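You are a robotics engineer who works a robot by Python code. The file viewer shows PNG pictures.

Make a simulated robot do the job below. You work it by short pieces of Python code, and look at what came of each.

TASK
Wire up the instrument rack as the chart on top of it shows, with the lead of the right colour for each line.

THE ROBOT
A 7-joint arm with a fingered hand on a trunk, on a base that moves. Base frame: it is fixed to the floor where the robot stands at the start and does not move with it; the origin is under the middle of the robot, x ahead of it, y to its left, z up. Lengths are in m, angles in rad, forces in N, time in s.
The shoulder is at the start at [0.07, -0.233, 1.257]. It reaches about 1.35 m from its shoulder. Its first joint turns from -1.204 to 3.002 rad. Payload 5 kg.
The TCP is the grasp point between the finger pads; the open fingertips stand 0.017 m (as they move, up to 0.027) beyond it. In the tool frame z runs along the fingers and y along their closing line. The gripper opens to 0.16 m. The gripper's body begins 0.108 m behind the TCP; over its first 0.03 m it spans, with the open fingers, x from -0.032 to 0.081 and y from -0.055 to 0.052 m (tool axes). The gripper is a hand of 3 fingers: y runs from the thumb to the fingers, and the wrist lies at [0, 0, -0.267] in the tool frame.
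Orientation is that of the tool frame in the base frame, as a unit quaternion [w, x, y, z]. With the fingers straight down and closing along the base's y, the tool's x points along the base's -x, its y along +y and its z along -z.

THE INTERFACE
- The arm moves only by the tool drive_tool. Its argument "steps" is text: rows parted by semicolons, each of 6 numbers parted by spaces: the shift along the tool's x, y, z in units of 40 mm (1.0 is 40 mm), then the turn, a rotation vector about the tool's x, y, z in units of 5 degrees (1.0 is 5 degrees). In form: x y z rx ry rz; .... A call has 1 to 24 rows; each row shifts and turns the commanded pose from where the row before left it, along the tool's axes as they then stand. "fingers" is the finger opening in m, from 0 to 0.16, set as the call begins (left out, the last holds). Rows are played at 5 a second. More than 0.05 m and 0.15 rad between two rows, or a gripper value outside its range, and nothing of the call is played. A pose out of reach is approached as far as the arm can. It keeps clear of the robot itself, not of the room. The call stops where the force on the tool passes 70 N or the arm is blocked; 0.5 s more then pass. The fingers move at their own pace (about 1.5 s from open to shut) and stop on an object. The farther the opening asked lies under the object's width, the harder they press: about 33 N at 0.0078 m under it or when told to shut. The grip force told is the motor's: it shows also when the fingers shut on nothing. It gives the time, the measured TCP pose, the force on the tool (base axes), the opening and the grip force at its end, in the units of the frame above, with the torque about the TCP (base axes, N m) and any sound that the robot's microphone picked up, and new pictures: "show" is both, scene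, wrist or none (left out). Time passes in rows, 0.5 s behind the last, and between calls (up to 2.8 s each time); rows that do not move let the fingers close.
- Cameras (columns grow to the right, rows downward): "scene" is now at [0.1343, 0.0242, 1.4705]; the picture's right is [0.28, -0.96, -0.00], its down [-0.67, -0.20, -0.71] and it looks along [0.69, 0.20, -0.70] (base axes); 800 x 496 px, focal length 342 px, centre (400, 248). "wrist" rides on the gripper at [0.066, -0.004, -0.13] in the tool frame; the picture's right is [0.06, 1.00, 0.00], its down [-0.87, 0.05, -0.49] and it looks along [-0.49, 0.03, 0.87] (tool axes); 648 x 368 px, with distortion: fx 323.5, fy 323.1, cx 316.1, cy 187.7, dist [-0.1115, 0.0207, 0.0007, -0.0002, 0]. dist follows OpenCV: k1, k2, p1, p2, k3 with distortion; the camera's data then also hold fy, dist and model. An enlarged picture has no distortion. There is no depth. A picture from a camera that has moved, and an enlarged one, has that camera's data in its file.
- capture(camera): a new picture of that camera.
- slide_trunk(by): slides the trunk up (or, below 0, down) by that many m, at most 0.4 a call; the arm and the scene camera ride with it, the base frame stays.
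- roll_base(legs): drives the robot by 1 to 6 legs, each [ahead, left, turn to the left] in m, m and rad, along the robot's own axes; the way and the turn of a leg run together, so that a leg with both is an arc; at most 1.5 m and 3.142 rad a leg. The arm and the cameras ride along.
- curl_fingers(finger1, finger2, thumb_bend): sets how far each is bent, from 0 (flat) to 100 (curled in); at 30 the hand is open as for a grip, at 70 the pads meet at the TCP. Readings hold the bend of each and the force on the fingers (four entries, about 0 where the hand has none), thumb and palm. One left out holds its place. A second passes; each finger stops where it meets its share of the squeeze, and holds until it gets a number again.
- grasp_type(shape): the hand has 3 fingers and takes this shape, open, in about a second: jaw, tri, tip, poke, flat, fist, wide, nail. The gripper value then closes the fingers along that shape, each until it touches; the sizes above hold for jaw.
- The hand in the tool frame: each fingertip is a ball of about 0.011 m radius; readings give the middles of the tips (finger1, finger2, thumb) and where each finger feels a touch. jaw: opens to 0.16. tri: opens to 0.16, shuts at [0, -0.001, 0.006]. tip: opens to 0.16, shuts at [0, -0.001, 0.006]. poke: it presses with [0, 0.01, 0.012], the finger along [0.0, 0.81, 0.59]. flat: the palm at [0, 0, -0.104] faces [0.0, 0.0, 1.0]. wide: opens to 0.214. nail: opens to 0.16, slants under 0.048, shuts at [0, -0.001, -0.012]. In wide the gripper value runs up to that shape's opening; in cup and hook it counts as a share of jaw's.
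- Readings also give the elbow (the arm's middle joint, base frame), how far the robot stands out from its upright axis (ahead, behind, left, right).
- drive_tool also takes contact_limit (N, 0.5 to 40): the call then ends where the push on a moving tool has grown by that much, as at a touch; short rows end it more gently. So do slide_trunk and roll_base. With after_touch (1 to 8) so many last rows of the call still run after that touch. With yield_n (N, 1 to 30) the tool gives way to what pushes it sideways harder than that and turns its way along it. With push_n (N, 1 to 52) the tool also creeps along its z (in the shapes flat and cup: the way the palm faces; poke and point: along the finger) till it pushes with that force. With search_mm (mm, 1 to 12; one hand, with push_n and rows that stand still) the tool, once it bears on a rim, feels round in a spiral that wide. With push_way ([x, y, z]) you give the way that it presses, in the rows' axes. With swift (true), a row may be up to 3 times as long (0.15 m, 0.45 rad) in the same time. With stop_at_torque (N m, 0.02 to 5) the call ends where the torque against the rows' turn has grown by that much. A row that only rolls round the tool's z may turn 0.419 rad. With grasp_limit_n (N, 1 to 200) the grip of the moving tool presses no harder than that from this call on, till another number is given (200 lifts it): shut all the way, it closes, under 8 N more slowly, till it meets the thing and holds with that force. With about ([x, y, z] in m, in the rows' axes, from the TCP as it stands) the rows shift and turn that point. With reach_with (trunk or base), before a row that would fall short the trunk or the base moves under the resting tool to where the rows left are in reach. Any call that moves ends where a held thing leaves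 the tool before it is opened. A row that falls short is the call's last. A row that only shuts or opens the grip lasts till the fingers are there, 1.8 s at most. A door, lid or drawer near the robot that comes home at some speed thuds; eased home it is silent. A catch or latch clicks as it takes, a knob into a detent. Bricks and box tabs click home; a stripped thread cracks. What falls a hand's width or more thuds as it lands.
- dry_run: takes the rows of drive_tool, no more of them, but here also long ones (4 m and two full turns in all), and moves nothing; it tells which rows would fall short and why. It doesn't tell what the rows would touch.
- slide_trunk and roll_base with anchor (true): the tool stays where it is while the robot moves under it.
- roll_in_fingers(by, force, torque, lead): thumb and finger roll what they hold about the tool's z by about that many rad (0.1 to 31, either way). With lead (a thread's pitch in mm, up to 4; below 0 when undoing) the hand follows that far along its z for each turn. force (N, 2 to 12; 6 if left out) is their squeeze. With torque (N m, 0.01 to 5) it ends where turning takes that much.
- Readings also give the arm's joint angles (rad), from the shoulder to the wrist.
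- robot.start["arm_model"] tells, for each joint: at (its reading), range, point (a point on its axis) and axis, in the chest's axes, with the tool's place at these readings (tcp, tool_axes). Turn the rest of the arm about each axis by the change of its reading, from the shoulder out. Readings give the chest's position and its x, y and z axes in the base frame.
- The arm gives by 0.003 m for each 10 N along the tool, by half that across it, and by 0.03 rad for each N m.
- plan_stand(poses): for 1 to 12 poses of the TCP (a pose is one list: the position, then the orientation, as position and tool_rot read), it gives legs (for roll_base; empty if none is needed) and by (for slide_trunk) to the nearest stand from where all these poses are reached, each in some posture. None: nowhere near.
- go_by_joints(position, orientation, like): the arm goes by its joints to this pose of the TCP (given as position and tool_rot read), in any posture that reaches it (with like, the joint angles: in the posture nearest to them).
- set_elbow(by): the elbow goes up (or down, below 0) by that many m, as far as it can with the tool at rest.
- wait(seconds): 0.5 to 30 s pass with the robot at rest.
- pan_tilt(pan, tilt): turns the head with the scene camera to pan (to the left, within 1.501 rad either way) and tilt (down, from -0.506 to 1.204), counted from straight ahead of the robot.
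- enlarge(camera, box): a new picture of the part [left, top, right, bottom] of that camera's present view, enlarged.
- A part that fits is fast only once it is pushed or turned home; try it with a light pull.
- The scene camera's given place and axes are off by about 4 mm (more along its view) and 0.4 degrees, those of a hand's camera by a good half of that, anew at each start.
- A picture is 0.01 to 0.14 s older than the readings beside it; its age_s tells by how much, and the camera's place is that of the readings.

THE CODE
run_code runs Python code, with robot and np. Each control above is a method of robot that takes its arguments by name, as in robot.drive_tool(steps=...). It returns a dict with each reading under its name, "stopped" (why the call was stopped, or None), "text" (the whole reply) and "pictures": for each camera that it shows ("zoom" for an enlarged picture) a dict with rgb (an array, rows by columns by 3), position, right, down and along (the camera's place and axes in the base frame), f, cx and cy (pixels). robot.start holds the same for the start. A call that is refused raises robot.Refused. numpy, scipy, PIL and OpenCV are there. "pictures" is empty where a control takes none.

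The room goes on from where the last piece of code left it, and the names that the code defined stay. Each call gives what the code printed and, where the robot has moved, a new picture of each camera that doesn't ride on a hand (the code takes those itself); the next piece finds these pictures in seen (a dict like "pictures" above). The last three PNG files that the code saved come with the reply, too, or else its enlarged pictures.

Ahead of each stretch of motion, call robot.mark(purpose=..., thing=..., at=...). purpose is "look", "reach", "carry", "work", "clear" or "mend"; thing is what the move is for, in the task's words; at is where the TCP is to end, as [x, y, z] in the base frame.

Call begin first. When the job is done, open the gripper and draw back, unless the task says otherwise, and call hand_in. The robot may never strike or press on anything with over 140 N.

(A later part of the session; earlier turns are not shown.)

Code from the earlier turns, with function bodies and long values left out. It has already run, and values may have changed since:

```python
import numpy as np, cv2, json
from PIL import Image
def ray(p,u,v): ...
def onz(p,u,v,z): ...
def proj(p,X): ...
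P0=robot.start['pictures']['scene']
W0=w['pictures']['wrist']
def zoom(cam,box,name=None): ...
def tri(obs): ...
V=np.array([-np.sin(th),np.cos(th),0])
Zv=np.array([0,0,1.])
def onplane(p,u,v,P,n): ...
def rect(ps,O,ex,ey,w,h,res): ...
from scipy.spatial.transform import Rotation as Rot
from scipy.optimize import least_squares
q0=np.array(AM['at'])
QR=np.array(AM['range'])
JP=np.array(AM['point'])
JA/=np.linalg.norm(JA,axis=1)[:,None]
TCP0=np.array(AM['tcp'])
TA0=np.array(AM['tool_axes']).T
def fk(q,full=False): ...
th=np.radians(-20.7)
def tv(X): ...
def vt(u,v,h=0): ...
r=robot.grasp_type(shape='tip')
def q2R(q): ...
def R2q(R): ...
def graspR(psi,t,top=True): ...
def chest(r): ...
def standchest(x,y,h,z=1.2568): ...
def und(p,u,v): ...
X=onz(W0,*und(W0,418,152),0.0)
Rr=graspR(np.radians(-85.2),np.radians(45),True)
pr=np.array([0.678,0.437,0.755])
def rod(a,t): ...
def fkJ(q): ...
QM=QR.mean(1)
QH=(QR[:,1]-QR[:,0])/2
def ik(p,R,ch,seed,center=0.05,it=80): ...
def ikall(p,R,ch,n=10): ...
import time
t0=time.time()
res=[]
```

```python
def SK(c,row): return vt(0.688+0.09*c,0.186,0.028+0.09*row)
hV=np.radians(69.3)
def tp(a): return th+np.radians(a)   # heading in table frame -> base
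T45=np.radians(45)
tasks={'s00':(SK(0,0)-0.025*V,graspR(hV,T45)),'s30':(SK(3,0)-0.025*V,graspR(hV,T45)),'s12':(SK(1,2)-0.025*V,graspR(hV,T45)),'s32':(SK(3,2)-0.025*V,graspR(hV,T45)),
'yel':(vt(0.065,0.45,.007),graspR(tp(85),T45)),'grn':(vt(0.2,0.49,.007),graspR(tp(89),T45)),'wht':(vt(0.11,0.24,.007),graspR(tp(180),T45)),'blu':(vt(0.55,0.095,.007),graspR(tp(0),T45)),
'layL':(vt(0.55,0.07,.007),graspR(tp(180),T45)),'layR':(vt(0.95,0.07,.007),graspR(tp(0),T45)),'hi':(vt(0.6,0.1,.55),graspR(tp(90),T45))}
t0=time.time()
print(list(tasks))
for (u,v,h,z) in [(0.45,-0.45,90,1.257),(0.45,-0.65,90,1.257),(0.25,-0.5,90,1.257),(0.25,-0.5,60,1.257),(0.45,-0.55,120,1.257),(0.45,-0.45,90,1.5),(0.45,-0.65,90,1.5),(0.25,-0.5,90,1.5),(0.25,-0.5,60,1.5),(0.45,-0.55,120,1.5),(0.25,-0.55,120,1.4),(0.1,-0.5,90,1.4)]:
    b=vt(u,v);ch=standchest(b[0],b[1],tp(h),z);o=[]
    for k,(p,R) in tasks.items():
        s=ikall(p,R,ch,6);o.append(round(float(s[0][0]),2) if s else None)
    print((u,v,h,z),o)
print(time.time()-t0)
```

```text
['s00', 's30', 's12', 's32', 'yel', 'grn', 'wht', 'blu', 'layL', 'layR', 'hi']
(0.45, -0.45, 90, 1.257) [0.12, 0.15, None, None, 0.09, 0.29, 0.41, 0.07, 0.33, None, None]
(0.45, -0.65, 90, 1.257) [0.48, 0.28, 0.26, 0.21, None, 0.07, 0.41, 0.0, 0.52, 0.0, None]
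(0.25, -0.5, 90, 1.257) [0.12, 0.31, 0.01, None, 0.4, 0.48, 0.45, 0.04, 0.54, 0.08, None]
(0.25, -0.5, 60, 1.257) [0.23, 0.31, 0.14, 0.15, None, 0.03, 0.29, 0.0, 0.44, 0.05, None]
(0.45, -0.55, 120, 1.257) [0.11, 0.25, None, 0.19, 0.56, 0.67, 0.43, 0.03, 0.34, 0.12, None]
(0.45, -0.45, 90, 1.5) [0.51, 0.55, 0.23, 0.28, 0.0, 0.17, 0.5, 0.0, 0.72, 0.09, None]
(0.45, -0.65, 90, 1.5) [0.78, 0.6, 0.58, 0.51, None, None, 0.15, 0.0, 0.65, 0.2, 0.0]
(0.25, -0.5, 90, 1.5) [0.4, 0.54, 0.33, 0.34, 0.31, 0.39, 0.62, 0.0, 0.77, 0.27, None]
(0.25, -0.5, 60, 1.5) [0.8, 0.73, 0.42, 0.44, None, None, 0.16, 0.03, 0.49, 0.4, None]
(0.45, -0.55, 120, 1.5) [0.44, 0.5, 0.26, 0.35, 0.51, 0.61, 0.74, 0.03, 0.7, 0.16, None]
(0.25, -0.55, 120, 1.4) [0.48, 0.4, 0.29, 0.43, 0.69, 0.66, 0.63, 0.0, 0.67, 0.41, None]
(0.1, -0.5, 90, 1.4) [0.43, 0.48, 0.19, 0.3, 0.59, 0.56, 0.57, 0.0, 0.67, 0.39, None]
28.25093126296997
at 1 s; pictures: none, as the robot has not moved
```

```python
from scipy.spatial.transform import Slerp
def interp(p0,R0,p1,R1,n):
    s=Slerp([0,1],Rot.from_matrix([R0,R1]));return [(p0+(p1-p0)*k/n,s(k/n).as_matrix()) for k in range(1,n+1)]
def follow(path,ch,q):
    out=[]
    for p,R in path:
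        q,e=ik(p,R,ch,q,center=0.02,it=25);out.append((q,e))
    return out
def marg(q): return float(np.min(np.minimum(q-QR[:,0],QR[:,1]-q)))
qn=np.array(r['joint angles'])
for (u,v,h,z) in [(-0.47,0.36,25,1.257),(-0.47,0.36,40,1.257),(-0.47,0.45,25,1.257),(-0.45,0.3,30,1.257),(-0.47,0.45,10,1.257),(-0.42,0.36,25,1.257),(-0.42,0.3,35,1.257),(-0.45,0.35,30,1.15),(-0.45,0.35,30,1.35)]:
    b=vt(u,v);ch=standchest(b[0],b[1],np.radians(h),z)
    a,B=fk(qn);a=ch[1]@a+ch[0];B=ch[1]@B
    pre=pr+[0,0.03,0.12]
    path=interp(a,B,pre,Rr,10)+interp(pre,Rr,pr,Rr,3)
    o=follow(path,ch,qn)
    print((u,v,h,z),'start',a,'err',round(max(e for q,e in o),3),round(marg(o[9][0]),2),round(marg(o[-1][0]),2),o[-1][0])
```

```text
(-0.47, 0.36, 25, 1.257) start [0.214  0.9486 1.1642] err 0.0 0.1 0.08 [ 1.7891  0.0793 -2.4835  1.9209 -1.3701  0.2963  0.3973]
(-0.47, 0.36, 40, 1.257) start [0.0727 0.9636 1.1642] err 0.0 0.05 0.06 [ 1.7777  0.4038 -2.5077  2.0603 -1.3954  0.2228  0.5065]
(-0.47, 0.45, 25, 1.257) start [0.2458 1.0328 1.1642] err 0.0 0.1 0.06 [ 1.7804  0.1926 -2.5023  2.0961 -1.37    0.1806  0.4921]
(-0.45, 0.3, 30, 1.257) start [0.1649 0.8945 1.1642] err 0.0 0.09 0.09 [ 1.7854  0.0849 -2.4795  1.8607 -1.3709  0.3602  0.4032]
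(-0.47, 0.45, 10, 1.257) start [0.3783 0.9818 1.1642] err 0.0 0.14 0.1 [ 1.7953 -0.0924 -2.4592  1.9575 -1.3698  0.2319  0.3625]
(-0.42, 0.36, 25, 1.257) start [0.2608 0.9309 1.1642] err 0.0 0.15 0.11 [ 1.784   0.0224 -2.4554  1.9694 -1.3499  0.3256  0.4983]
(-0.42, 0.3, 35, 1.257) start [0.1458 0.8889 1.1642] err 0.0 0.1 0.09 [ 1.7804  0.1556 -2.471   1.9367 -1.3593  0.3564  0.5013]
(-0.45, 0.35, 30, 1.15) start [0.1826 0.9413 1.0572] err 0.0 0.11 0.09 [ 1.9855  0.1476 -2.4723  2.0865 -1.3505  0.4317  0.4537]
(-0.45, 0.35, 30, 1.35) start [0.1826 0.9413 1.2572] err 0.0 0.09 0.08 [ 1.6139  0.1461 -2.4805  1.8307 -1.3821  0.1974  0.4408]
at 1 s; pictures: none, as the robot has not moved
```

```python
def leg_to(r,b,h):
    x,y,h0=r['robot x, y, heading'];dh=(h-h0+np.pi)%(2*np.pi)-np.pi
    d=np.array([b[0]-x,b[1]-y]);a=-(h0+dh/2)
    d=np.array([[np.cos(a),-np.sin(a)],[np.sin(a),np.cos(a)]])@d/np.sinc(dh/2/np.pi)
    return [float(d[0]),float(d[1]),float(dh)]
def brief(r):
    ks=['time','stopped','position','tool_rot','contact_force','wrist_torque','width','finger_force','fingertips','finger forces','joint angles','robot x, y, heading','trunk travel left (down, up)']
    print({k:r[k] for k in ks if k in r})
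    known=set(robot.start.keys())|{'pictures','text'}
    ex={k:v for k,v in r.items() if k not in known}
    if ex:print('EXTRA',ex)
robot.mark(purpose='reach',thing='red lead',at=[0.678,0.436,0.755])
L=leg_to(r,vt(-0.44,0.33),np.radians(15));print(L)
r=robot.roll_base(legs=[L]);brief(r);print(r['text'])
```

```text
[0.15252496059246662, 0.3645640750433514, 0.26079938779914924]
{'time': 3.2, 'stopped': None, 'position': [0.3228, 0.8821, 1.1592], 'tool_rot': [-0.001, -0.132, 0.991, -0.002], 'contact_force': [-0.8, 1.1, -0.5], 'wrist_torque': [-0.07, -0.01, 0.02], 'width': 0.1601, 'finger_force': 0.0, 'fingertips': [[0.0155, 0.0905, 0.0058], [-0.0147, 0.0899, 0.0057], [0.0006, -0.0909, 0.0047]], 'finger forces': [0.1, 0.0, 0.1, 0.0, 0.0, 0.1], 'joint angles': [2.138, -0.394, -1.375, 1.686, -1.463, 0.51, 2.161], 'robot x, y, heading': [0.1009, 0.3797, 0.265], 'trunk travel left (down, up)': [-0.647, 0.293]}
time: 3.2
position: [0.3228, 0.8821, 1.1592]
tool_rot: [-0.001, -0.132, 0.991, -0.002]
contact_force: [-0.8, 1.1, -0.5]
wrist_torque: [-0.07, -0.01, 0.02]
width: 0.1601
finger_force: 0.0
shape: tip
bend: [30.0, 30.0, 30.0]
finger forces: [0.1, 0.0, 0.1, 0.0, 0.0, 0.1]
fingertips: [[0.0155, 0.0905, 0.0058], [-0.0147, 0.0899, 0.0057], [0.0006, -0.0909, 0.0047]]
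joint angles: [2.138, -0.394, -1.375, 1.686, -1.463, 0.51, 2.161]
elbow: [0.5694, 0.5239, 1.5357]
trunk travel left (down, up): [-0.647, 0.293]
robot x, y, heading: [0.1009, 0.3797, 0.265]
stands out: [0.599, 0.28, 0.53, 0.319]
chest position: [0.1068, 0.3856, 1.2563]
chest axes: [[0.9647, 0.2633, -0.0044], [-0.2633, 0.9647, -0.0038], [0.0033, 0.0048, 1.0]]
head pan, tilt: [0.284, 0.771]
at 3 s; pictures: scene
```

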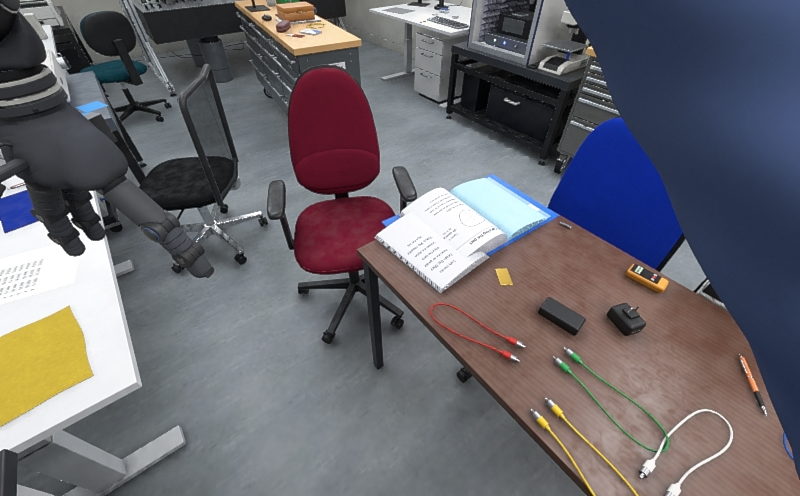

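```python
from scipy.interpolate import PchipInterpolator, CubicSpline
def pose(r): return np.array(r['position']),q2R(r['tool_rot'])
def rows_from(p,R,path):
    rows=[]
    for p1,R1 in path:
        d=R.T@(p1-p)/0.04;w=np.degrees(Rot.from_matrix(R.T@R1).as_rotvec())/5
        rows.append(' '.join('%.4f'%x for x in np.r_[d,w]));p,R=p1,R1
    return rows
def mkpath(way,dl=0.042,da=0.13,blend=0.04,ease=True,nmin=1):
    # way: list of (p,R); corners rounded; returns poses at row spacing
    P=[];Q=[]
    for (a,A_),(b,B_) in zip(way[:-1],way[1:]):
        c=max(np.linalg.norm(b-a)/dl,Rot.from_matrix(A_.T@B_).magnitude()/da,1e-3);n=max(1,int(np.ceil(c*20)))
        for p,R in ([(a,A_)] if not P else [])+interp(a,A_,b,B_,n):
            P.append(p);q=Rot.from_matrix(R).as_quat()
            if Q and q@Q[-1]<0:q=-q
            Q.append(q)
    P=np.array(P);Q=np.array(Q)
    if len(way)>2 and blend>0:
        k=int(blend/dl*20);X=np.hstack([P,Q]);Y=X.copy()
        for i in range(len(X)):
            w=min(k,i,len(X)-1-i);Y[i]=X[i-w:i+w+1].mean(0)
        P,Q=Y[:,:3],Y[:,3:];Q/=np.linalg.norm(Q,axis=1)[:,None]
    RR=Rot.from_quat(Q)
    ds=np.maximum(np.linalg.norm(np.diff(P,axis=0),axis=1)/dl,(RR[:-1].inv()*RR[1:]).magnitude()/da)+1e-9
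    s=np.r_[0,np.cumsum(ds)];S=s[-1]
    n=max(nmin,int(np.ceil(S+(1.0 if ease and S>1.5 else 0))))
    w=np.ones(n)
    if ease and n>=3: w[0]=0.55;w[-1]=0.45
    t=np.cumsum(w)/w.sum()*S;t=np.clip(t,0,S)
    sl=Slerp(s,RR)
    return [(np.array([np.interp(x,s,P[:,i]) for i in range(3)]),sl(x).as_matrix()) for x in t]
CMD=pose(r)
def dry(way,**k):
    path=mkpath([CMD]+way,**k);rows=rows_from(*CMD,path)
    if len(rows)>24:
        idx=np.unique(np.linspace(0,len(path)-1,24).round().astype(int));rows=rows_from(*CMD,[path[i] for i in idx])
    d=robot.dry_run(steps='; '.join(rows));print(len(path),'rows; dry:',d['text']);return d
def go(way,dl=0.042,da=0.13,blend=0.04,hold=0,nmin=1,quiet=False,**kw):
    global CMD,r
    path=mkpath([CMD]+way,dl,da,blend,nmin=nmin);path+=[path[-1]]*hold
    nch=int(np.ceil(len(path)/24));sz=int(np.ceil(len(path)/nch))
    for i in range(0,len(path),sz):
        seg=path[i:i+sz]
        r=robot.drive_tool(steps='; '.join(rows_from(*CMD,seg)),**kw)
        if r['stopped']:
            CMD=pose(r);break
        CMD=seg[-1]
    p,R=pose(r)
    if not quiet:
        brief(r);print('err mm',(p-way[-1][0])*1000,'deg',np.degrees(Rot.from_matrix(R@way[-1][1].T).as_rotvec()))
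    return r
pre=pr+np.array([0,0.02,0.13])
d=dry([(pre,Rr),(pr,Rr)])
```

```text
19 rows; dry: every row is in reach
fingertips at the last pose, as now bent (base frame): [[0.591, 0.414, 0.763], [0.589, 0.435, 0.742], [0.771, 0.441, 0.754]]
at 3 s; pictures: scene
```

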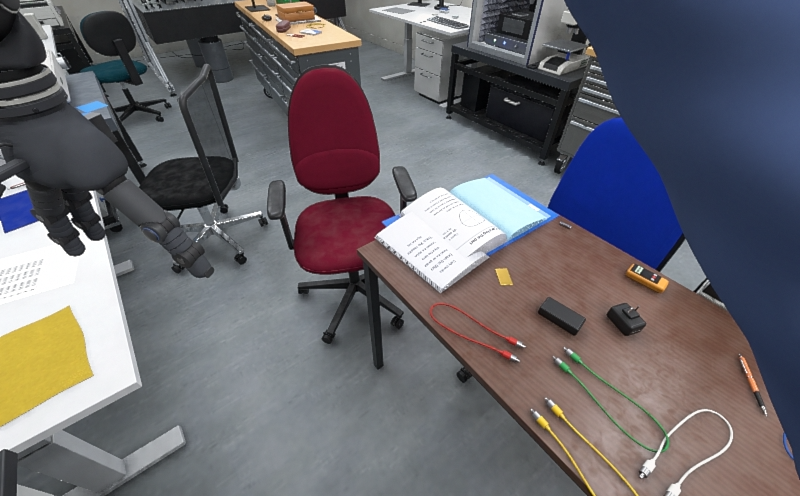

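```python
robot.mark(purpose='reach',thing='red lead',at=list(map(float,pr)))
go([(pre,Rr)],fingers=0.03)
def wpic(name='w'):
    w=robot.capture(camera='wrist')['pictures']['wrist'];Image.fromarray(cv2.resize(w['rgb'],None,fx=1.5,fy=1.5,interpolation=cv2.INTER_CUBIC)).save(name+'.png');return w
def spic():
    return robot.capture(camera='scene')['pictures']['scene']
def zat(cam,X,half,name=None,pic=None):
    p=pic or (spic() if cam=='scene' else robot.capture(camera='wrist')['pictures']['wrist'])
    c=proj(p,X);H,W=p['rgb'].shape[:2];hw=half;hh=half*H/W
    c[0]=np.clip(c[0],hw,W-hw);c[1]=np.clip(c[1],hh,H-hh)
    return zoom(cam,[c[0]-hw,c[1]-hh,c[0]+hw,c[1]+hh],name)
w=wpic();z=zat('scene',pose(r)[0]+[0,0.03,0.02],110,'z_hand')
```

```text
{'time': 7.6, 'stopped': None, 'position': [0.6808, 0.4564, 0.8855], 'tool_rot': [0.258, 0.68, -0.627, 0.279], 'contact_force': [-0.2, -0.3, 0.4], 'wrist_torque': [-0.03, 0.02, -0.01], 'width': 0.0285, 'finger_force': 0.2, 'fingertips': [[0.015, 0.0247, 0.0054], [-0.0156, 0.0246, 0.0061], [0.0, -0.0265, 0.0051]], 'finger forces': [0.0, 0.0, 0.0, 0.0, 0.1, 0.0], 'joint angles': [2.1, -0.248, -2.443, 1.904, -1.243, 0.6, 0.328], 'robot x, y, heading': [0.102, 0.3789, 0.267], 'trunk travel left (down, up)': [-0.647, 0.293]}
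EXTRA {"joints allow a turn about the tool's z of": [2.618, -3.316]}
err mm [ 2.8 -0.6  0.5] deg [ 0.3244  0.085  -0.1798]
at 8 s; pictures: scene, w.png, z_hand.png
```

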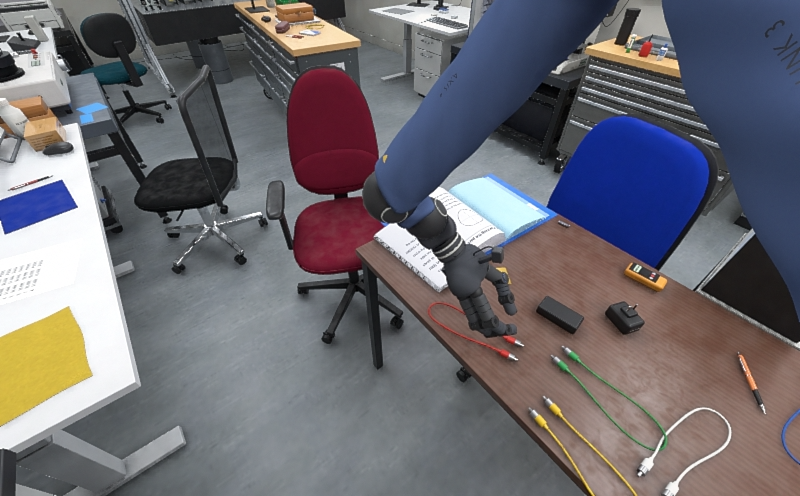

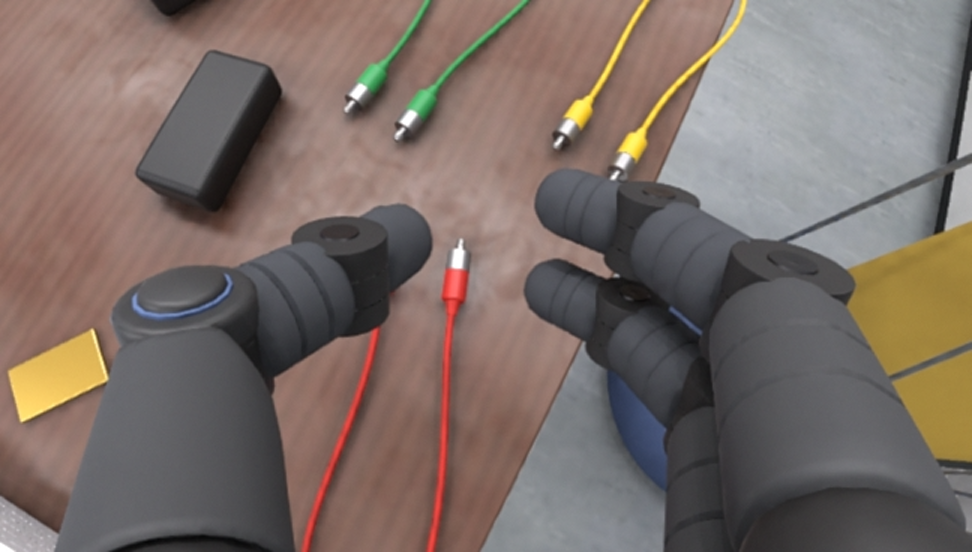

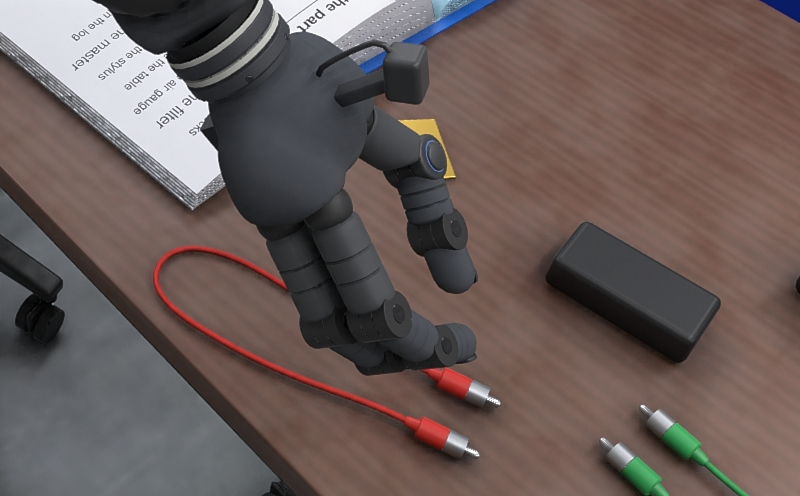

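```python
pc,Rc=pose(r)
Wp=robot.capture(camera='wrist')['pictures']['wrist']
print('cam in tool',Rc.T@(Wp['position']-pc),Rc.T@Wp['right'],Rc.T@Wp['down'],Rc.T@Wp['along'])
def intool(u,v,x):
    X=onplane(Wp,*und(Wp,u/1.5,v/1.5),pc+Rc[:,0]*x,Rc[:,0]);return Rc.T@(X-pc)
for n,(u,v,x) in dict(thtip=(400,238,0),thD=(338,232,0.012),thM=(177,290,0.019),f1tip=(570,202,.015),f1D=(660,194,.027),f1M=(792,262,.029),f2tip=(556,290,-.015),f2D=(634,292,-.003)).items(): print(n,intool(u,v,x))
ZA=zoom('wrist',[250,135,358,215],'za')
ZB=zat('scene',[0.7,0.43,0.752],67,'zb')
ZC=zoom('wrist',[170,90,470,260],'zc')
print(ZA['f'],ZB['f'])
```

```text
cam in tool [ 0.0655 -0.0037 -0.1318] [0.0625 0.9981 0.004 ] [-0.8692  0.0564 -0.4914] [-0.4907  0.0272  0.8709]
thtip [ 0.     -0.024   0.0103]
thD [ 0.012  -0.0371 -0.014 ]
thM [ 0.019  -0.0556 -0.0586]
f1tip [0.015  0.029  0.0122]
f1D [ 0.027   0.0476 -0.0104]
f1M [ 0.029   0.0597 -0.0522]
f2tip [-0.015   0.0284  0.0085]
f2D [-0.003  0.047 -0.011]
1491.5 2040.5
at 8 s; pictures: za.png, zb.png, zc.png
```

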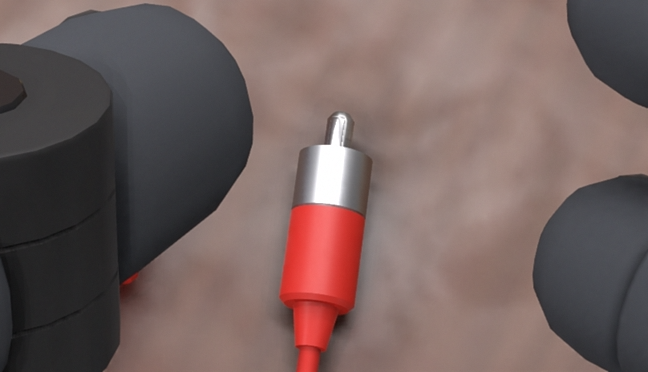

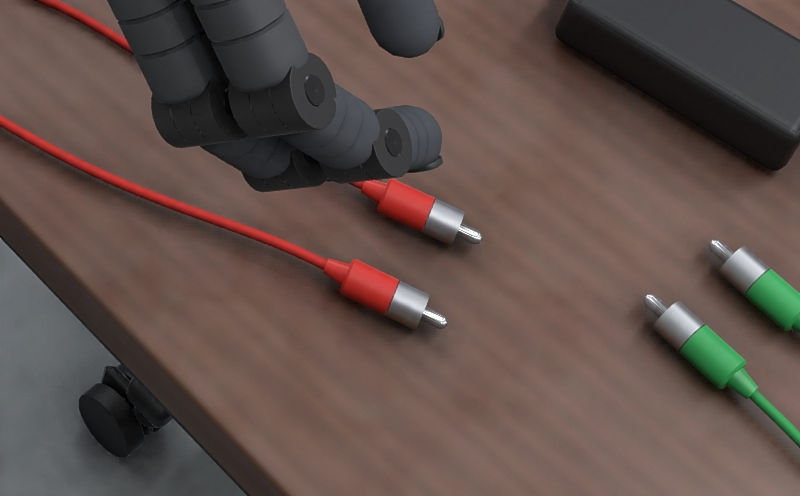

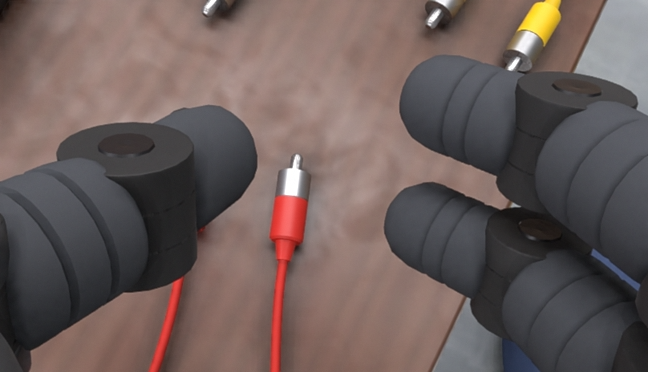

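```python
from scipy.ndimage import map_coordinates, gaussian_filter
PL=dict(R=0.007,rp=0.0023,s1=0.009,s2=0.021,s3=0.039,s4=0.047)
def projN(p,X):
    d=np.atleast_2d(X)-p['position'];zz=d@p['along']
    return np.column_stack([p['cx']+p['f']*(d@p['right'])/zz,p['cy']+p.get('fy',p['f'])*(d@p['down'])/zz])
def plug_pts(p,tip,a,M=None):
    # returns 3D edge points, 3D tangents, part labels. a = unit direction plug points to
    M=M or PL;R=M['R'];c=p['position']-tip;cp=c-(c@a)*a;D=np.linalg.norm(cp);e1=cp/D;e2=np.cross(a,e1)
    P=[];Tn=[];Lb=[]
    def sil(r,ss,lb):
        ph=np.arccos(r/D)
        for s in ss:
            for sg in (1,-1):P.append(tip-a*s+r*(e1*np.cos(ph)+sg*e2*np.sin(ph)));Tn.append(a);Lb.append(lb)
    def arc(r,s,lb,mx=60,n=9):
        for ph in np.radians(np.linspace(-mx,mx,n)):
            P.append(tip-a*s+r*(e1*np.cos(ph)+e2*np.sin(ph)));Tn.append(-e1*np.sin(ph)+e2*np.cos(ph));Lb.append(lb)
    sil(R,np.linspace(M['s1']+.0015,M['s2']-.0015,5),'shell');sil(R,np.linspace(M['s2']+.0015,M['s3']-.002,8),'body')
    sil(M['rp'],np.linspace(.003,.0055,3),'pin')
    arc(R,M['s1'],'front');arc(R,M['s2'],'mid')
    cb=tip-a*M['rp'];vv=p['position']-cb;vv/=np.linalg.norm(vv);f1=a-(a@vv)*vv;f1/=np.linalg.norm(f1);f2=np.cross(vv,f1)
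    for ph in np.radians([-40,-20,0,20,40]):
        P.append(cb+M['rp']*(f1*np.cos(ph)+f2*np.sin(ph)));Tn.append(-f1*np.sin(ph)+f2*np.cos(ph));Lb.append('tip')
    return np.array(P),np.array(Tn),np.array(Lb)
def edge_search(p,uv,nr,rng):
    if '_g' not in p: p['_g']=gaussian_filter(p['rgb'].astype(np.float32),(1.0,1.0,0))
    g=p['_g'];ts=np.arange(-rng-1,rng+1.01,0.5);H,W=g.shape[:2]
    tg=np.column_stack([-nr[:,1],nr[:,0]]);vals=0
    for k in (-1.5,0,1.5):
        S=uv[:,None,:]+ts[None,:,None]*nr[:,None,:]+k*tg[:,None,:]
        vals=vals+np.stack([map_coordinates(g[...,c],[S[...,1]-0.5,S[...,0]-0.5],order=1,mode='nearest') for c in range(3)],-1)/3
    gr=np.linalg.norm(vals[:,4:]-vals[:,:-4],axis=-1);t=ts[2:-2]
    i=np.argmax(gr*(1-0.35*(t/rng)**2),1);st=gr[np.arange(len(uv)),i]
    ok=(uv[:,0]>3)&(uv[:,0]<W-3)&(uv[:,1]>3)&(uv[:,1]<H-3)&(st>10)
    return uv+t[i][:,None]*nr,ok,st
def adir(psi,el): return np.array([np.cos(psi)*np.cos(el),np.sin(psi)*np.cos(el),np.sin(el)])
def occl(p,P,caps):
    m=np.zeros(len(P),bool);o=p['position']
    for (a,b,rad) in caps or []:
        for t in np.linspace(0,1,8):
            c=a+(b-a)*t;d=P-o;L=np.linalg.norm(d,axis=1);d=d/L[:,None];s=d@(c-o)
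            m|=(np.linalg.norm((c-o)-s[:,None]*d,axis=1)<rad)&(s<L+0.002)
    return m
def fit_plug(pics,tip,a,fixz=None,flat=False,dims=False,caps=None,rng0=0.002,name=None,prior=None):
    x=np.r_[tip,np.arctan2(a[1],a[0]),np.arcsin(a[2]),PL['R'],PL['rp'],PL['s1'],PL['s2']]
    def un(x):
        M=dict(PL)
        if dims:M.update(R=x[5],rp=x[6],s1=x[7],s2=x[8])
        return x[:3],adir(x[3],x[4]),M
    x00=x.copy()
    for it,rm in enumerate([rng0,rng0*0.6,0.0007,0.0005,0.0004]):
        obs=[]
        for p in pics:
            P,Tn,Lb=plug_pts(p,*un(x));uv=projN(p,P);tg=projN(p,P+Tn*1e-4)-uv;tg/=np.linalg.norm(tg,axis=1)[:,None];nr=np.column_stack([-tg[:,1],tg[:,0]])
            sc=p['f']/np.linalg.norm(x[:3]-p['position'])
            q,ok,st=edge_search(p,uv,nr,max(1.5,rm*sc));ok&=~occl(p,P,caps);obs.append((p,q,nr,ok,Lb))
        def f(y):
            o=[]
            for p,q,nr,ok,Lb in obs:
                o.append((((projN(p,plug_pts(p,*un(y))[0])-q)*nr).sum(1))[ok])
            o.append((y-x00)*np.r_[30,30,30,2,2,30,30,30,30])
            if fixz is not None:o.append([(y[2]-fixz)*1e4])
            if flat:o.append([y[4]*1e3])
            if prior:o.append(prior(*un(y)[:2]))
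            return np.concatenate(o)
        s=least_squares(f,x,loss='soft_l1',f_scale=0.7,x_scale=[1e-3]*3+[.02]*2+[1e-3]*4);x=s.x
    tip,a,M=un(x);n=sum(o[3].sum() for o in obs)
    print('plug tip',tip,'psi %.1f el %.1f'%(np.degrees(x[3]),np.degrees(x[4])),'n',n,'med res px %.2f'%np.median(np.abs(s.fun[:n])),M if dims else '')
    if name:
        ims=[]
        for p,q,nr,ok,Lb in obs:
            im=p['rgb'].copy()
            for w_,k in zip(projN(p,plug_pts(p,tip,a,M)[0]),ok):cv2.circle(im,(int(w_[0]),int(w_[1])),1,(0,255,255) if k else (255,0,255),-1)
            ims.append(cv2.resize(im,(int(im.shape[1]*400/im.shape[0]),400)) if len(obs)>1 else im)
        Image.fromarray(np.hstack(ims)).save(name+'.png')
    return tip,a
t1,e=tri([(ZA,340,112),(ZB,447,324)]);t2,e2=tri([(ZA,310,345),(ZB,326,265)]);print(t1,e,t2,e2,np.linalg.norm(t1-t2))
a=(t1-t2)/np.linalg.norm(t1-t2)
fit_plug([ZA],onz(ZA,340,112,0.753),adir(np.radians(-85),0),fixz=0.753,flat=True,dims=True,name='f1')
fit_plug([ZB],onz(ZB,447,324,0.753),adir(np.radians(-85),0),fixz=0.753,flat=True,dims=True,name='f2')
# overlay of fingertip balls
im=ZC['rgb'].copy()
for ft in r['fingertips']:
    X=pc+Rc@np.array(ft);c=proj(ZC,X);rad=0.011*ZC['f']/((X-ZC['position'])@ZC['along'])
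    cv2.circle(im,(int(c[0]),int(c[1])),int(rad),(0,255,255),1)
Image.fromarray(im).save('f3.png')
```

```text
[0.6888 0.4017 0.7419] [3.58, 3.58] [0.6887 0.4495 0.7402] [3.47, 3.47] 0.04779423015202638
plug tip [0.6897 0.4029 0.753 ] psi -89.4 el -0.0 n 53 med res px 0.04 {'R': np.float64(0.0070665793744266875), 'rp': np.float64(0.001247690811616708), 's1': np.float64(0.008794216736959116), 's2': np.float64(0.020505914454505496), 's3': 0.039, 's4': 0.047}
plug tip [0.6799 0.4057 0.753 ] psi -88.5 el -0.0 n 55 med res px 0.05 {'R': np.float64(0.006984133017589563), 'rp': np.float64(0.0009414980532582597), 's1': np.float64(0.008850979198954449), 's2': np.float64(0.020464639038334474), 's3': 0.039, 's4': 0.047}
at 8 s; pictures: f1.png, f2.png, f3.png
```

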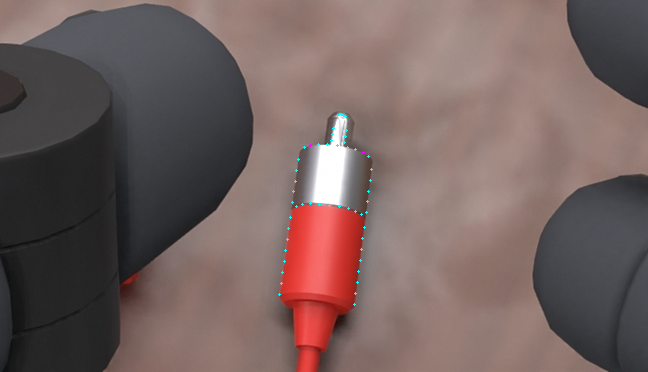

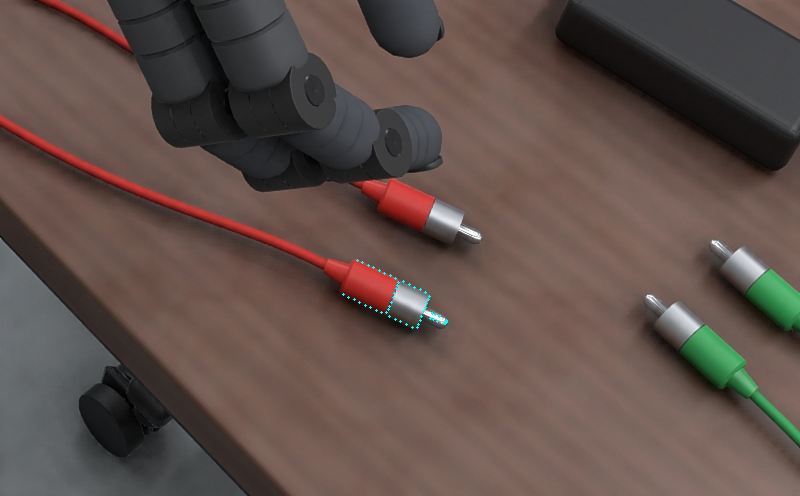

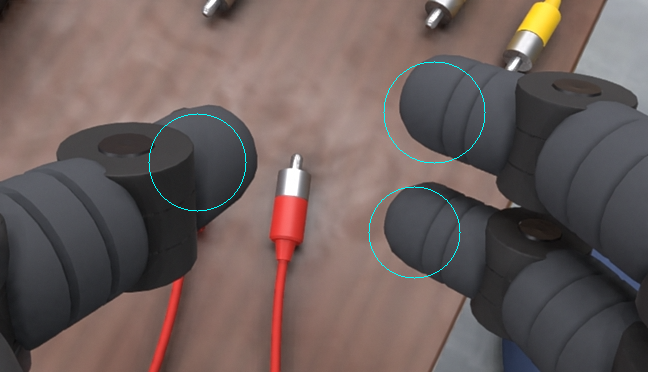

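```python
PL.update(R=0.007,rp=0.0025,s1=0.0088,s2=0.0205)
_pp=plug_pts
def plug_pts(p,tip,a,M=None):
    P,Tn,Lb=_pp(p,tip,a,M);m=Lb!='pin';return P[m],Tn[m],Lb[m]
def fitball(p,c,rad,a0,a1):
    x=np.r_[c,rad];ang=np.radians(np.linspace(a0,a1,30));nr=np.column_stack([np.cos(ang),np.sin(ang)])
    for rg in (10,5,3):
        q,ok,st=edge_search(p,x[:2]+x[2]*nr,nr,rg)
        x=least_squares(lambda y:(np.linalg.norm(q-y[:2],axis=1)-y[2])[ok],x,loss='soft_l1').x
    return x,q
im=ZC['rgb'].copy()
for ft,(a0,a1),c0 in zip(r['fingertips'],[(125,280),(125,280),(-100,40)],[(447,103),(430,227),(210,153)]):
    X=pc+Rc@np.array(ft);c=proj(ZC,X);dd=((X-ZC['position'])@ZC['along']);rad=0.011*ZC['f']/dd
    x,q=fitball(ZC,np.array(c0,float),47,a0,a1)
    print(c,rad,x,'offset mm',(x[:2]-c)*dd/ZC['f']*1000,'radius',x[2]*dd/ZC['f'])
    cv2.circle(im,(int(x[0]),int(x[1])),int(x[2]),(0,255,255),1)
Image.fromarray(im).save('f3.png')
print(r['text'])
```

```text
[434.4259 112.2591] 51.127277336147415 [448.9792 103.9119  49.439 ] offset mm [ 3.1311 -1.7959] radius 0.010636762977022575
[414.3734 232.283 ] 46.156230476969164 [427.7727 225.8608  43.4733] offset mm [ 3.1933 -1.5305] radius 0.010360609284610195
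[197.1737 162.1592] 49.19236998701846 [204.629  157.8852  52.651 ] offset mm [ 1.6671 -0.9557] radius 0.011773389562178832
time: 7.6
position: [0.6808, 0.4564, 0.8855]
tool_rot: [0.258, 0.68, -0.627, 0.279]
contact_force: [-0.2, -0.3, 0.4]
wrist_torque: [-0.03, 0.02, -0.01]
width: 0.0285
finger_force: 0.2
shape: tip
bend: [63.0, 63.0, 63.0]
finger forces: [0.0, 0.0, 0.0, 0.0, 0.1, 0.0]
fingertips: [[0.015, 0.0247, 0.0054], [-0.0156, 0.0246, 0.0061], [0.0, -0.0265, 0.0051]]
joint angles: [2.1, -0.248, -2.443, 1.904, -1.243, 0.6, 0.328]
elbow: [0.6503, 0.4526, 1.5016]
joints allow a turn about the tool's z of: [2.618, -3.316]
trunk travel left (down, up): [-0.647, 0.293]
robot x, y, heading: [0.102, 0.3789, 0.267]
stands out: [0.671, 0.28, 0.28, 0.318]
chest position: [0.1073, 0.3792, 1.2545]
chest axes: [[0.9648, 0.2628, -0.0043], [-0.2628, 0.9648, 0.0007], [0.0044, 0.0004, 1.0]]
head pan, tilt: [0.284, 0.771]
at 8 s; pictures: f3.png
```

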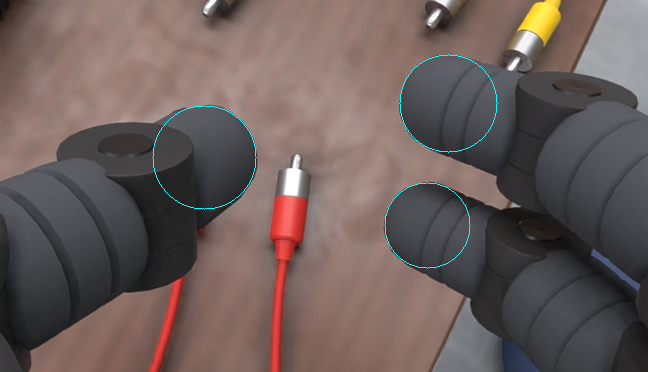

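```python
WOFF=np.array([-0.0026,0.0014,0.0])
def wfix(p):
    p=dict(p);p['position']=p['position']+WOFF[0]*p['right']+WOFF[1]*p['down']+WOFF[2]*p['along'];return p
robot.mark(purpose='reach',thing='red lead',at=[0.73,0.437,0.757])
r=robot.curl_fingers(finger1=100);brief(r);print(r['bend'])
w=wpic();z=zat('scene',pose(r)[0]+[0,0.03,0.02],90,'z_hand')
```

```text
{'time': 8.8, 'stopped': None, 'position': [0.6809, 0.4564, 0.8853], 'tool_rot': [0.258, 0.68, -0.627, 0.279], 'contact_force': [-0.2, 0.3, 0.8], 'wrist_torque': [0.01, 0.03, -0.02], 'width': 0.0163, 'finger_force': 0.0, 'fingertips': [[0.0151, -0.0209, -0.021], [-0.0156, 0.0246, 0.0061], [0.0, -0.0279, 0.0053]], 'finger forces': [0.1, 0.0, 0.1, 0.0, 0.0, 0.0], 'joint angles': [2.1, -0.248, -2.443, 1.904, -1.243, 0.6, 0.328], 'robot x, y, heading': [0.102, 0.3789, 0.267], 'trunk travel left (down, up)': [-0.647, 0.293]}
EXTRA {'mean force': [0.05, -0.02, -0.21]}
[87.0, 63.0, 63.0]
at 9 s; pictures: scene, w.png, z_hand.png
```

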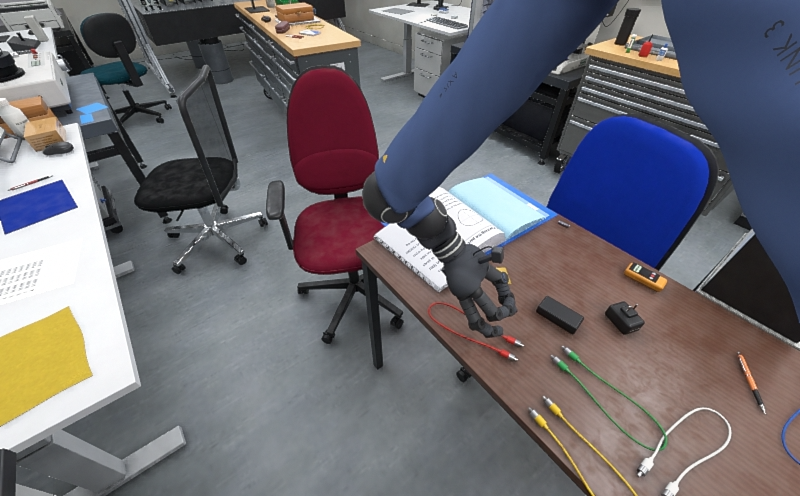

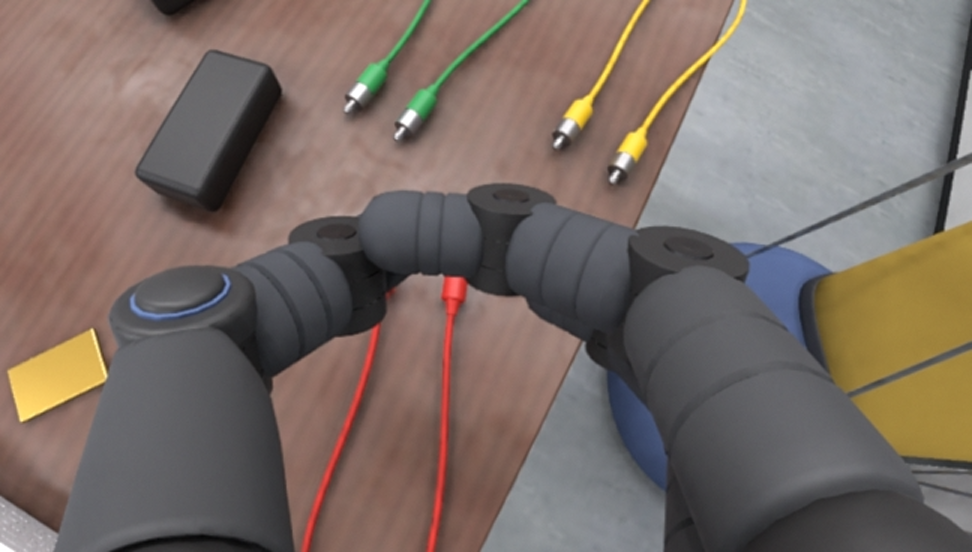

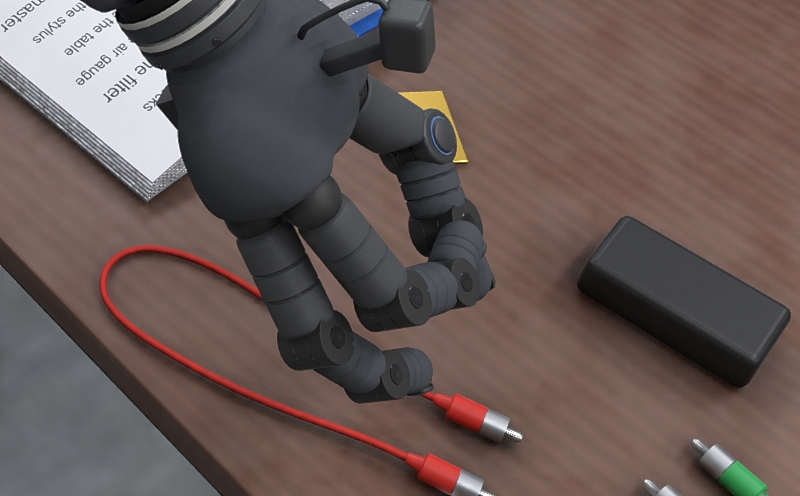

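```python
BETA=np.radians(25.5)
PINCH=np.array([-0.0078,0.0,0.0055])   # pinch centre in tool frame
def pinchR(a,t,roll=0.0):
    a=np.array(a,float);a/=np.linalg.norm(a);up=Zv-(Zv@a)*a;up/=np.linalg.norm(up);up=rod(a,roll)@up
    z=a*np.sin(t)-up*np.cos(t);e1=a*np.cos(t)+up*np.sin(t);n=np.cross(z,e1)
    x=e1*np.cos(BETA)-n*np.sin(BETA);return np.column_stack([x,np.cross(z,x),z])
SG=0.0335  # pinch place behind the pin tip
def grasp_pose(tip,a,t,dz=0.0045,roll=0.0):
    a=np.array([a[0],a[1],0]);a/=np.linalg.norm(a);R=pinchR(a,t,roll);c=tip-a*SG+dz*Zv
    return c-R@PINCH,R
tn_w,an=fit_plug([wfix(ZA)],onz(wfix(ZA),340,112,0.753),adir(np.radians(-89),0),fixz=0.753,flat=True)
tn_s,_=fit_plug([ZB],onz(ZB,447,324,0.753),adir(np.radians(-89),0),fixz=0.753,flat=True)
tf_s,af=fit_plug([ZB],onz(ZB,481,238,0.753),adir(np.radians(-89),0),fixz=0.753,flat=True,name='f1')
tipF=tf_s+tn_w-tn_s;print(tipF)
for t in (55,60,65):
    pg,Rg=grasp_pose(tipF,af,np.radians(t))
    dry([(pg+0.05*Zv,Rg),(pg,Rg)])
    o=follow(mkpath([CMD,(pg+0.05*Zv,Rg),(pg,Rg)]),chest(r),np.array(r['joint angles']));print(t,o[-1],marg(o[-1][0]))
```

```text
plug tip [0.6921 0.4048 0.753 ] psi -89.4 el -0.0 n 48 med res px 0.12 
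plug tip [0.6794 0.4056 0.753 ] psi -89.6 el -0.0 n 48 med res px 0.02 
plug tip [0.7208 0.4052 0.753 ] psi -89.5 el -0.0 n 47 med res px 0.01 
[0.7335 0.4043 0.753 ]
6 rows; dry: would fall short: row 6 (row 6: joint 3, 5 at its end (1 is at the shoulder); short by 0.017 m and 0.017 rad; the last pose is in reach with the trunk moved by -0.1 m; with reach_with the robot looks for a place from which the rows are in reach)
fingertips at the last pose, as now bent (base frame): [[0.763, 0.453, 0.784], [0.709, 0.434, 0.762], [0.763, 0.441, 0.756]]
55 (array([ 1.7772, -0.2726, -2.5656,  1.573 , -1.4661,  0.5427, -0.2804]), np.float64(0.007606333726016391)) 0.0
6 rows; dry: would fall short: row 4, 5 (row 4: joint 3, 5 at its end (1 is at the shoulder); short by 0.014 m and 0.07 rad; no clear posture reaches the last pose from here; it does with the base 0.1 m ahead and 0.0 to the left; it does with the tool turned by [0.122, -0.122, 0.209] rad about the base axes; with reach_with the robot looks for a place from which the rows are in reach)
fingertips at the last pose, as now bent (base frame): [[0.763, 0.455, 0.783], [0.708, 0.435, 0.763], [0.763, 0.441, 0.755]]
60 (array([ 1.7831, -0.2816, -2.5656,  1.5949, -1.4661,  0.543 , -0.2624]), np.float64(0.03200532872649804)) 0.0
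6 rows; dry: would fall short: row 4, 5 (row 4: joint 3, 5 at its end (1 is at the shoulder); short by 0.024 m and 0.14 rad; no clear posture reaches the last pose from here; it does with the base 0.1 m ahead and 0.0 to the left and the trunk moved by -0.15; it does with the tool turned by [0.244, 0.052, -0.105] rad about the base axes; with reach_with the robot looks for a place from which the rows are in reach)
fingertips at the last pose, as now bent (base frame): [[0.763, 0.457, 0.781], [0.708, 0.435, 0.763], [0.763, 0.44, 0.755]]
65 (array([ 1.7895, -0.2913, -2.5656,  1.616 , -1.4661,  0.5458, -0.2459]), np.float64(0.05639407399412637)) 0.0
at 9 s; pictures: scene, f1.png
```

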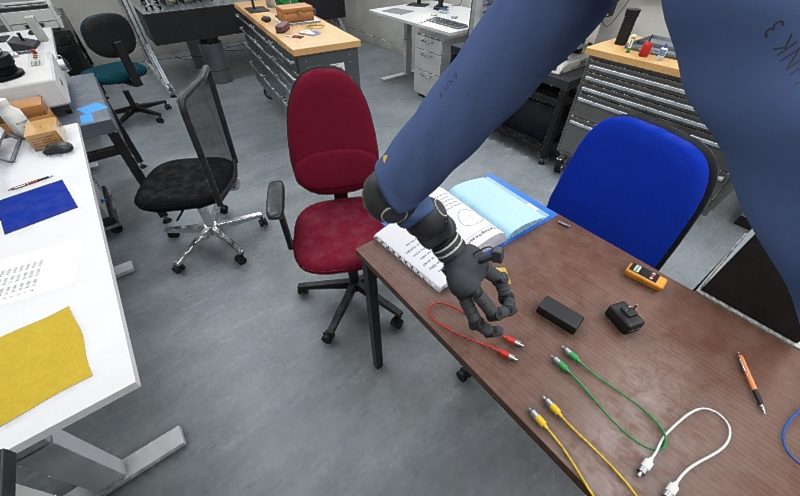

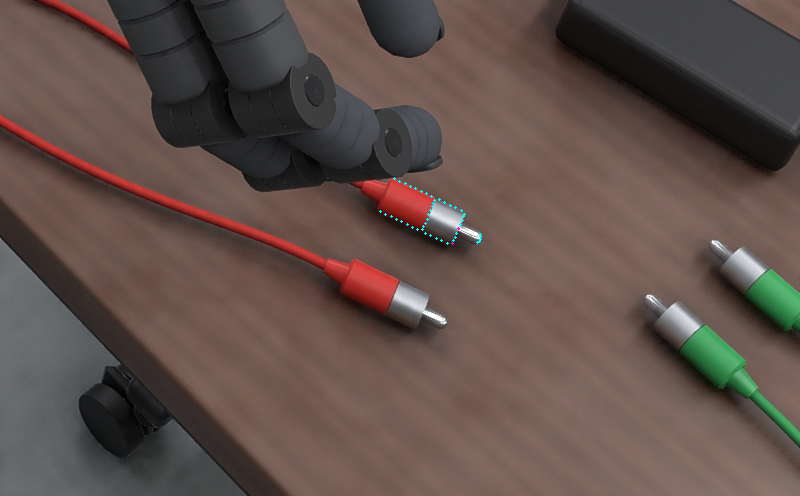

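```python
qn=np.array(r['joint angles'])
for t in (55,60):
  pg,Rg=grasp_pose(tipF-[0.004,0,0.005],af,np.radians(t));res=[]
  for u in (-0.44,-0.38):
    for v in (0.33,0.45,0.55):
      for h in (0,15,30):
        for z in (1.257,1.1,1.0):
          b=vt(u,v);ch=standchest(b[0],b[1],np.radians(h),z)
          q,e=ik(pg,Rg,ch,qn,center=0.03,it=60)
          if e<0.001:res.append((round(marg(q),3),u,v,h,z,q))
  print(t)
  for k in sorted(res,key=lambda x:-x[0])[:10]:print(k)
```

```text
55
(0.12, -0.38, 0.55, 15, 1.0, array([ 2.2772, -0.0323, -2.4171,  2.3398, -1.3465,  0.643 , -0.0033]))
(0.106, -0.38, 0.55, 0, 1.0, array([ 2.3114, -0.2682, -2.3173,  2.1947, -1.3597,  0.6465, -0.1598]))
(0.104, -0.38, 0.55, 15, 1.1, array([ 2.0604, -0.0461, -2.4612,  2.2745, -1.3553,  0.5023,  0.0922]))
(0.099, -0.38, 0.45, 15, 1.0, array([ 2.277 , -0.1696, -2.4179,  2.1278, -1.3667,  0.7474, -0.1346]))
(0.091, -0.38, 0.45, 15, 1.1, array([ 2.0721, -0.1735, -2.4493,  2.0687, -1.3747,  0.6213, -0.04  ]))
(0.086, -0.38, 0.55, 0, 1.1, array([ 2.0943, -0.2932, -2.3784,  2.1333, -1.3805,  0.519 , -0.0654]))
(0.08, -0.44, 0.55, 0, 1.0, array([ 2.2922, -0.2362, -2.4049,  2.1101, -1.3863,  0.5909, -0.291 ]))
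(0.064, -0.44, 0.45, 15, 1.0, array([ 2.2606, -0.1317, -2.5015,  2.0562, -1.3995,  0.6894, -0.2613]))
(0.064, -0.44, 0.55, 0, 1.1, array([ 2.0875, -0.2507, -2.4481,  2.0505, -1.4025,  0.4737, -0.1974]))
(0.063, -0.38, 0.45, 30, 1.0, array([ 2.2582,  0.1076, -2.503 ,  2.2789, -1.3751,  0.7199,  0.0138]))
60
(0.099, -0.38, 0.55, 15, 1.0, array([ 2.256 , -0.1054, -2.4506,  2.3106, -1.3673,  0.6806, -0.0202]))
(0.071, -0.38, 0.55, 15, 1.1, array([ 2.0379, -0.1136, -2.4951,  2.2369, -1.3793,  0.552 ,  0.0752]))
(0.067, -0.38, 0.45, 15, 1.0, array([ 2.2598, -0.2428, -2.4578,  2.0946, -1.3994,  0.7869, -0.1732]))
(0.062, -0.38, 0.55, 0, 1.0, array([ 2.2969, -0.3392, -2.3492,  2.1649, -1.3952,  0.6801, -0.1828]))
(0.056, -0.38, 0.45, 15, 1.1, array([ 2.0519, -0.2417, -2.4902,  2.0273, -1.4096,  0.6706, -0.0763]))
(0.045, -0.44, 0.55, 0, 1.0, array([ 2.2751, -0.307 , -2.4388,  2.0818, -1.4212,  0.62  , -0.3094]))
(0.043, -0.38, 0.55, 0, 1.1, array([ 2.0741, -0.3588, -2.4132,  2.0949, -1.4195,  0.5622, -0.088 ]))
(0.034, -0.38, 0.55, 30, 1.0, array([ 2.2278,  0.1763, -2.5317,  2.4556, -1.3843,  0.6591,  0.1376]))
(0.025, -0.44, 0.55, 0, 1.1, array([ 2.0659, -0.3174, -2.485 ,  2.0137, -1.4408,  0.5123, -0.2157]))
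(0.023, -0.44, 0.45, 15, 1.0, array([ 2.2399, -0.2046, -2.5426,  2.0244, -1.4314,  0.7246, -0.2943]))
at 9 s; pictures: none, as the robot has not moved
```

```python
S1=spic()
for n,uv in dict(deskcorner=(138,385),deskedge=(0,452),deskfar=(78,125)).items(): print(n,onz(S1,*uv,0.72),onz(S1,*uv,0.8))
print('foot',onz(S1,180,437,0.02), 'target',vt(-0.39,0.53))
robot.mark(purpose='reach',thing='red lead',at=[0.73,0.437,0.757])
L=leg_to(r,vt(-0.39,0.53),np.radians(15));print(L)
```

```text
deskcorner [0.2011 1.1054 0.72  ] [0.2038 1.0339 0.8   ]
deskedge [-0.0147  1.204   0.72  ] [0.0111 1.1219 0.8   ]
deskfar [0.7847 2.6542 0.72  ] [0.7251 2.4173 0.8   ]
foot [0.1469 1.3903 0.02  ] target [0.2214 0.5504 0.745 ]
[0.16009749269530005, 0.13437194702514868, -0.005200612200850774]
at 9 s; pictures: none, as the robot has not moved
```

```python
r=robot.roll_base(legs=[L],anchor=True);brief(r)
r=robot.slide_trunk(by=-0.22,anchor=True);brief(r)
CMD=pose(r)
T=np.radians(60)
pg,Rg=grasp_pose(tipF-[0.002,0,0.003],af,T)
d=dry([(pg+0.05*Zv,Rg),(pg,Rg)])
```

```text
{'time': 13.5, 'stopped': None, 'position': [0.6796, 0.4586, 0.8865], 'tool_rot': [0.258, 0.68, -0.627, 0.279], 'contact_force': [0.0, 0.5, 0.2], 'wrist_torque': [0.02, -0.03, 0.01], 'width': 0.0447, 'finger_force': 0.0, 'fingertips': [[0.0151, -0.0252, -0.0526], [-0.0156, 0.0246, 0.0061], [0.0005, -0.0273, 0.0041]], 'finger forces': [0.0, 0.0, 0.0, 0.1, 0.0, 0.1], 'joint angles': [2.096, -0.082, -2.416, 2.375, -1.171, 0.384, 0.677], 'robot x, y, heading': [0.2162, 0.5493, 0.269], 'trunk travel left (down, up)': [-0.647, 0.293]}
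{'time': 17.3, 'stopped': None, 'position': [0.6789, 0.4576, 0.8876], 'tool_rot': [0.258, 0.68, -0.627, 0.279], 'contact_force': [-0.2, 0.0, -0.1], 'wrist_torque': [0.03, 0.01, 0.0], 'width': 0.0447, 'finger_force': 0.0, 'fingertips': [[0.0151, -0.0252, -0.0526], [-0.0156, 0.0246, 0.0061], [0.0005, -0.0273, 0.0041]], 'finger forces': [0.1, 0.0, 0.0, 0.1, 0.0, 0.0], 'joint angles': [2.538, 0.059, -2.236, 2.449, -1.255, 0.764, 0.424], 'robot x, y, heading': [0.2162, 0.5492, 0.269], 'trunk travel left (down, up)': [-0.427, 0.513]}
6 rows; dry: every row is in reach
fingertips at the last pose, as now bent (base frame): [[0.763, 0.483, 0.791], [0.706, 0.434, 0.757], [0.759, 0.44, 0.75]]
at 17 s; pictures: scene
```

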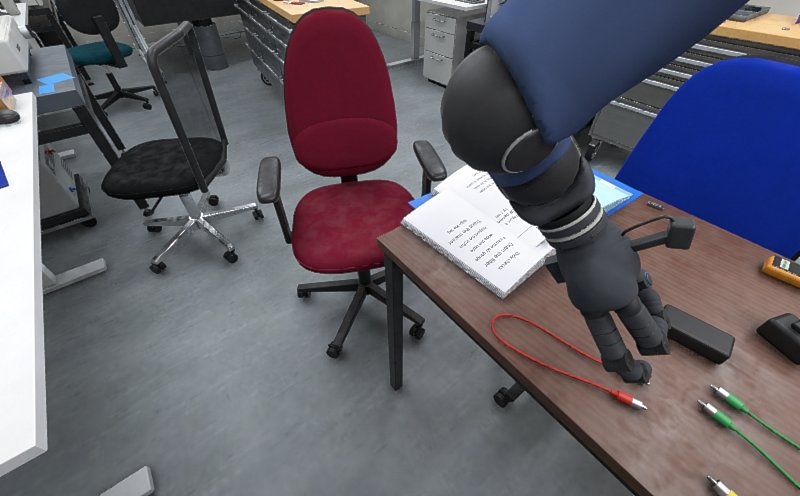

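```python
w=wpic();z=zat('scene',pose(r)[0]+[0,0.03,0.02],110,'z_hand');print(r['bend'])
```

```text
[100.0, 63.0, 38.0]
at 17 s; pictures: w.png, z_hand.png
```

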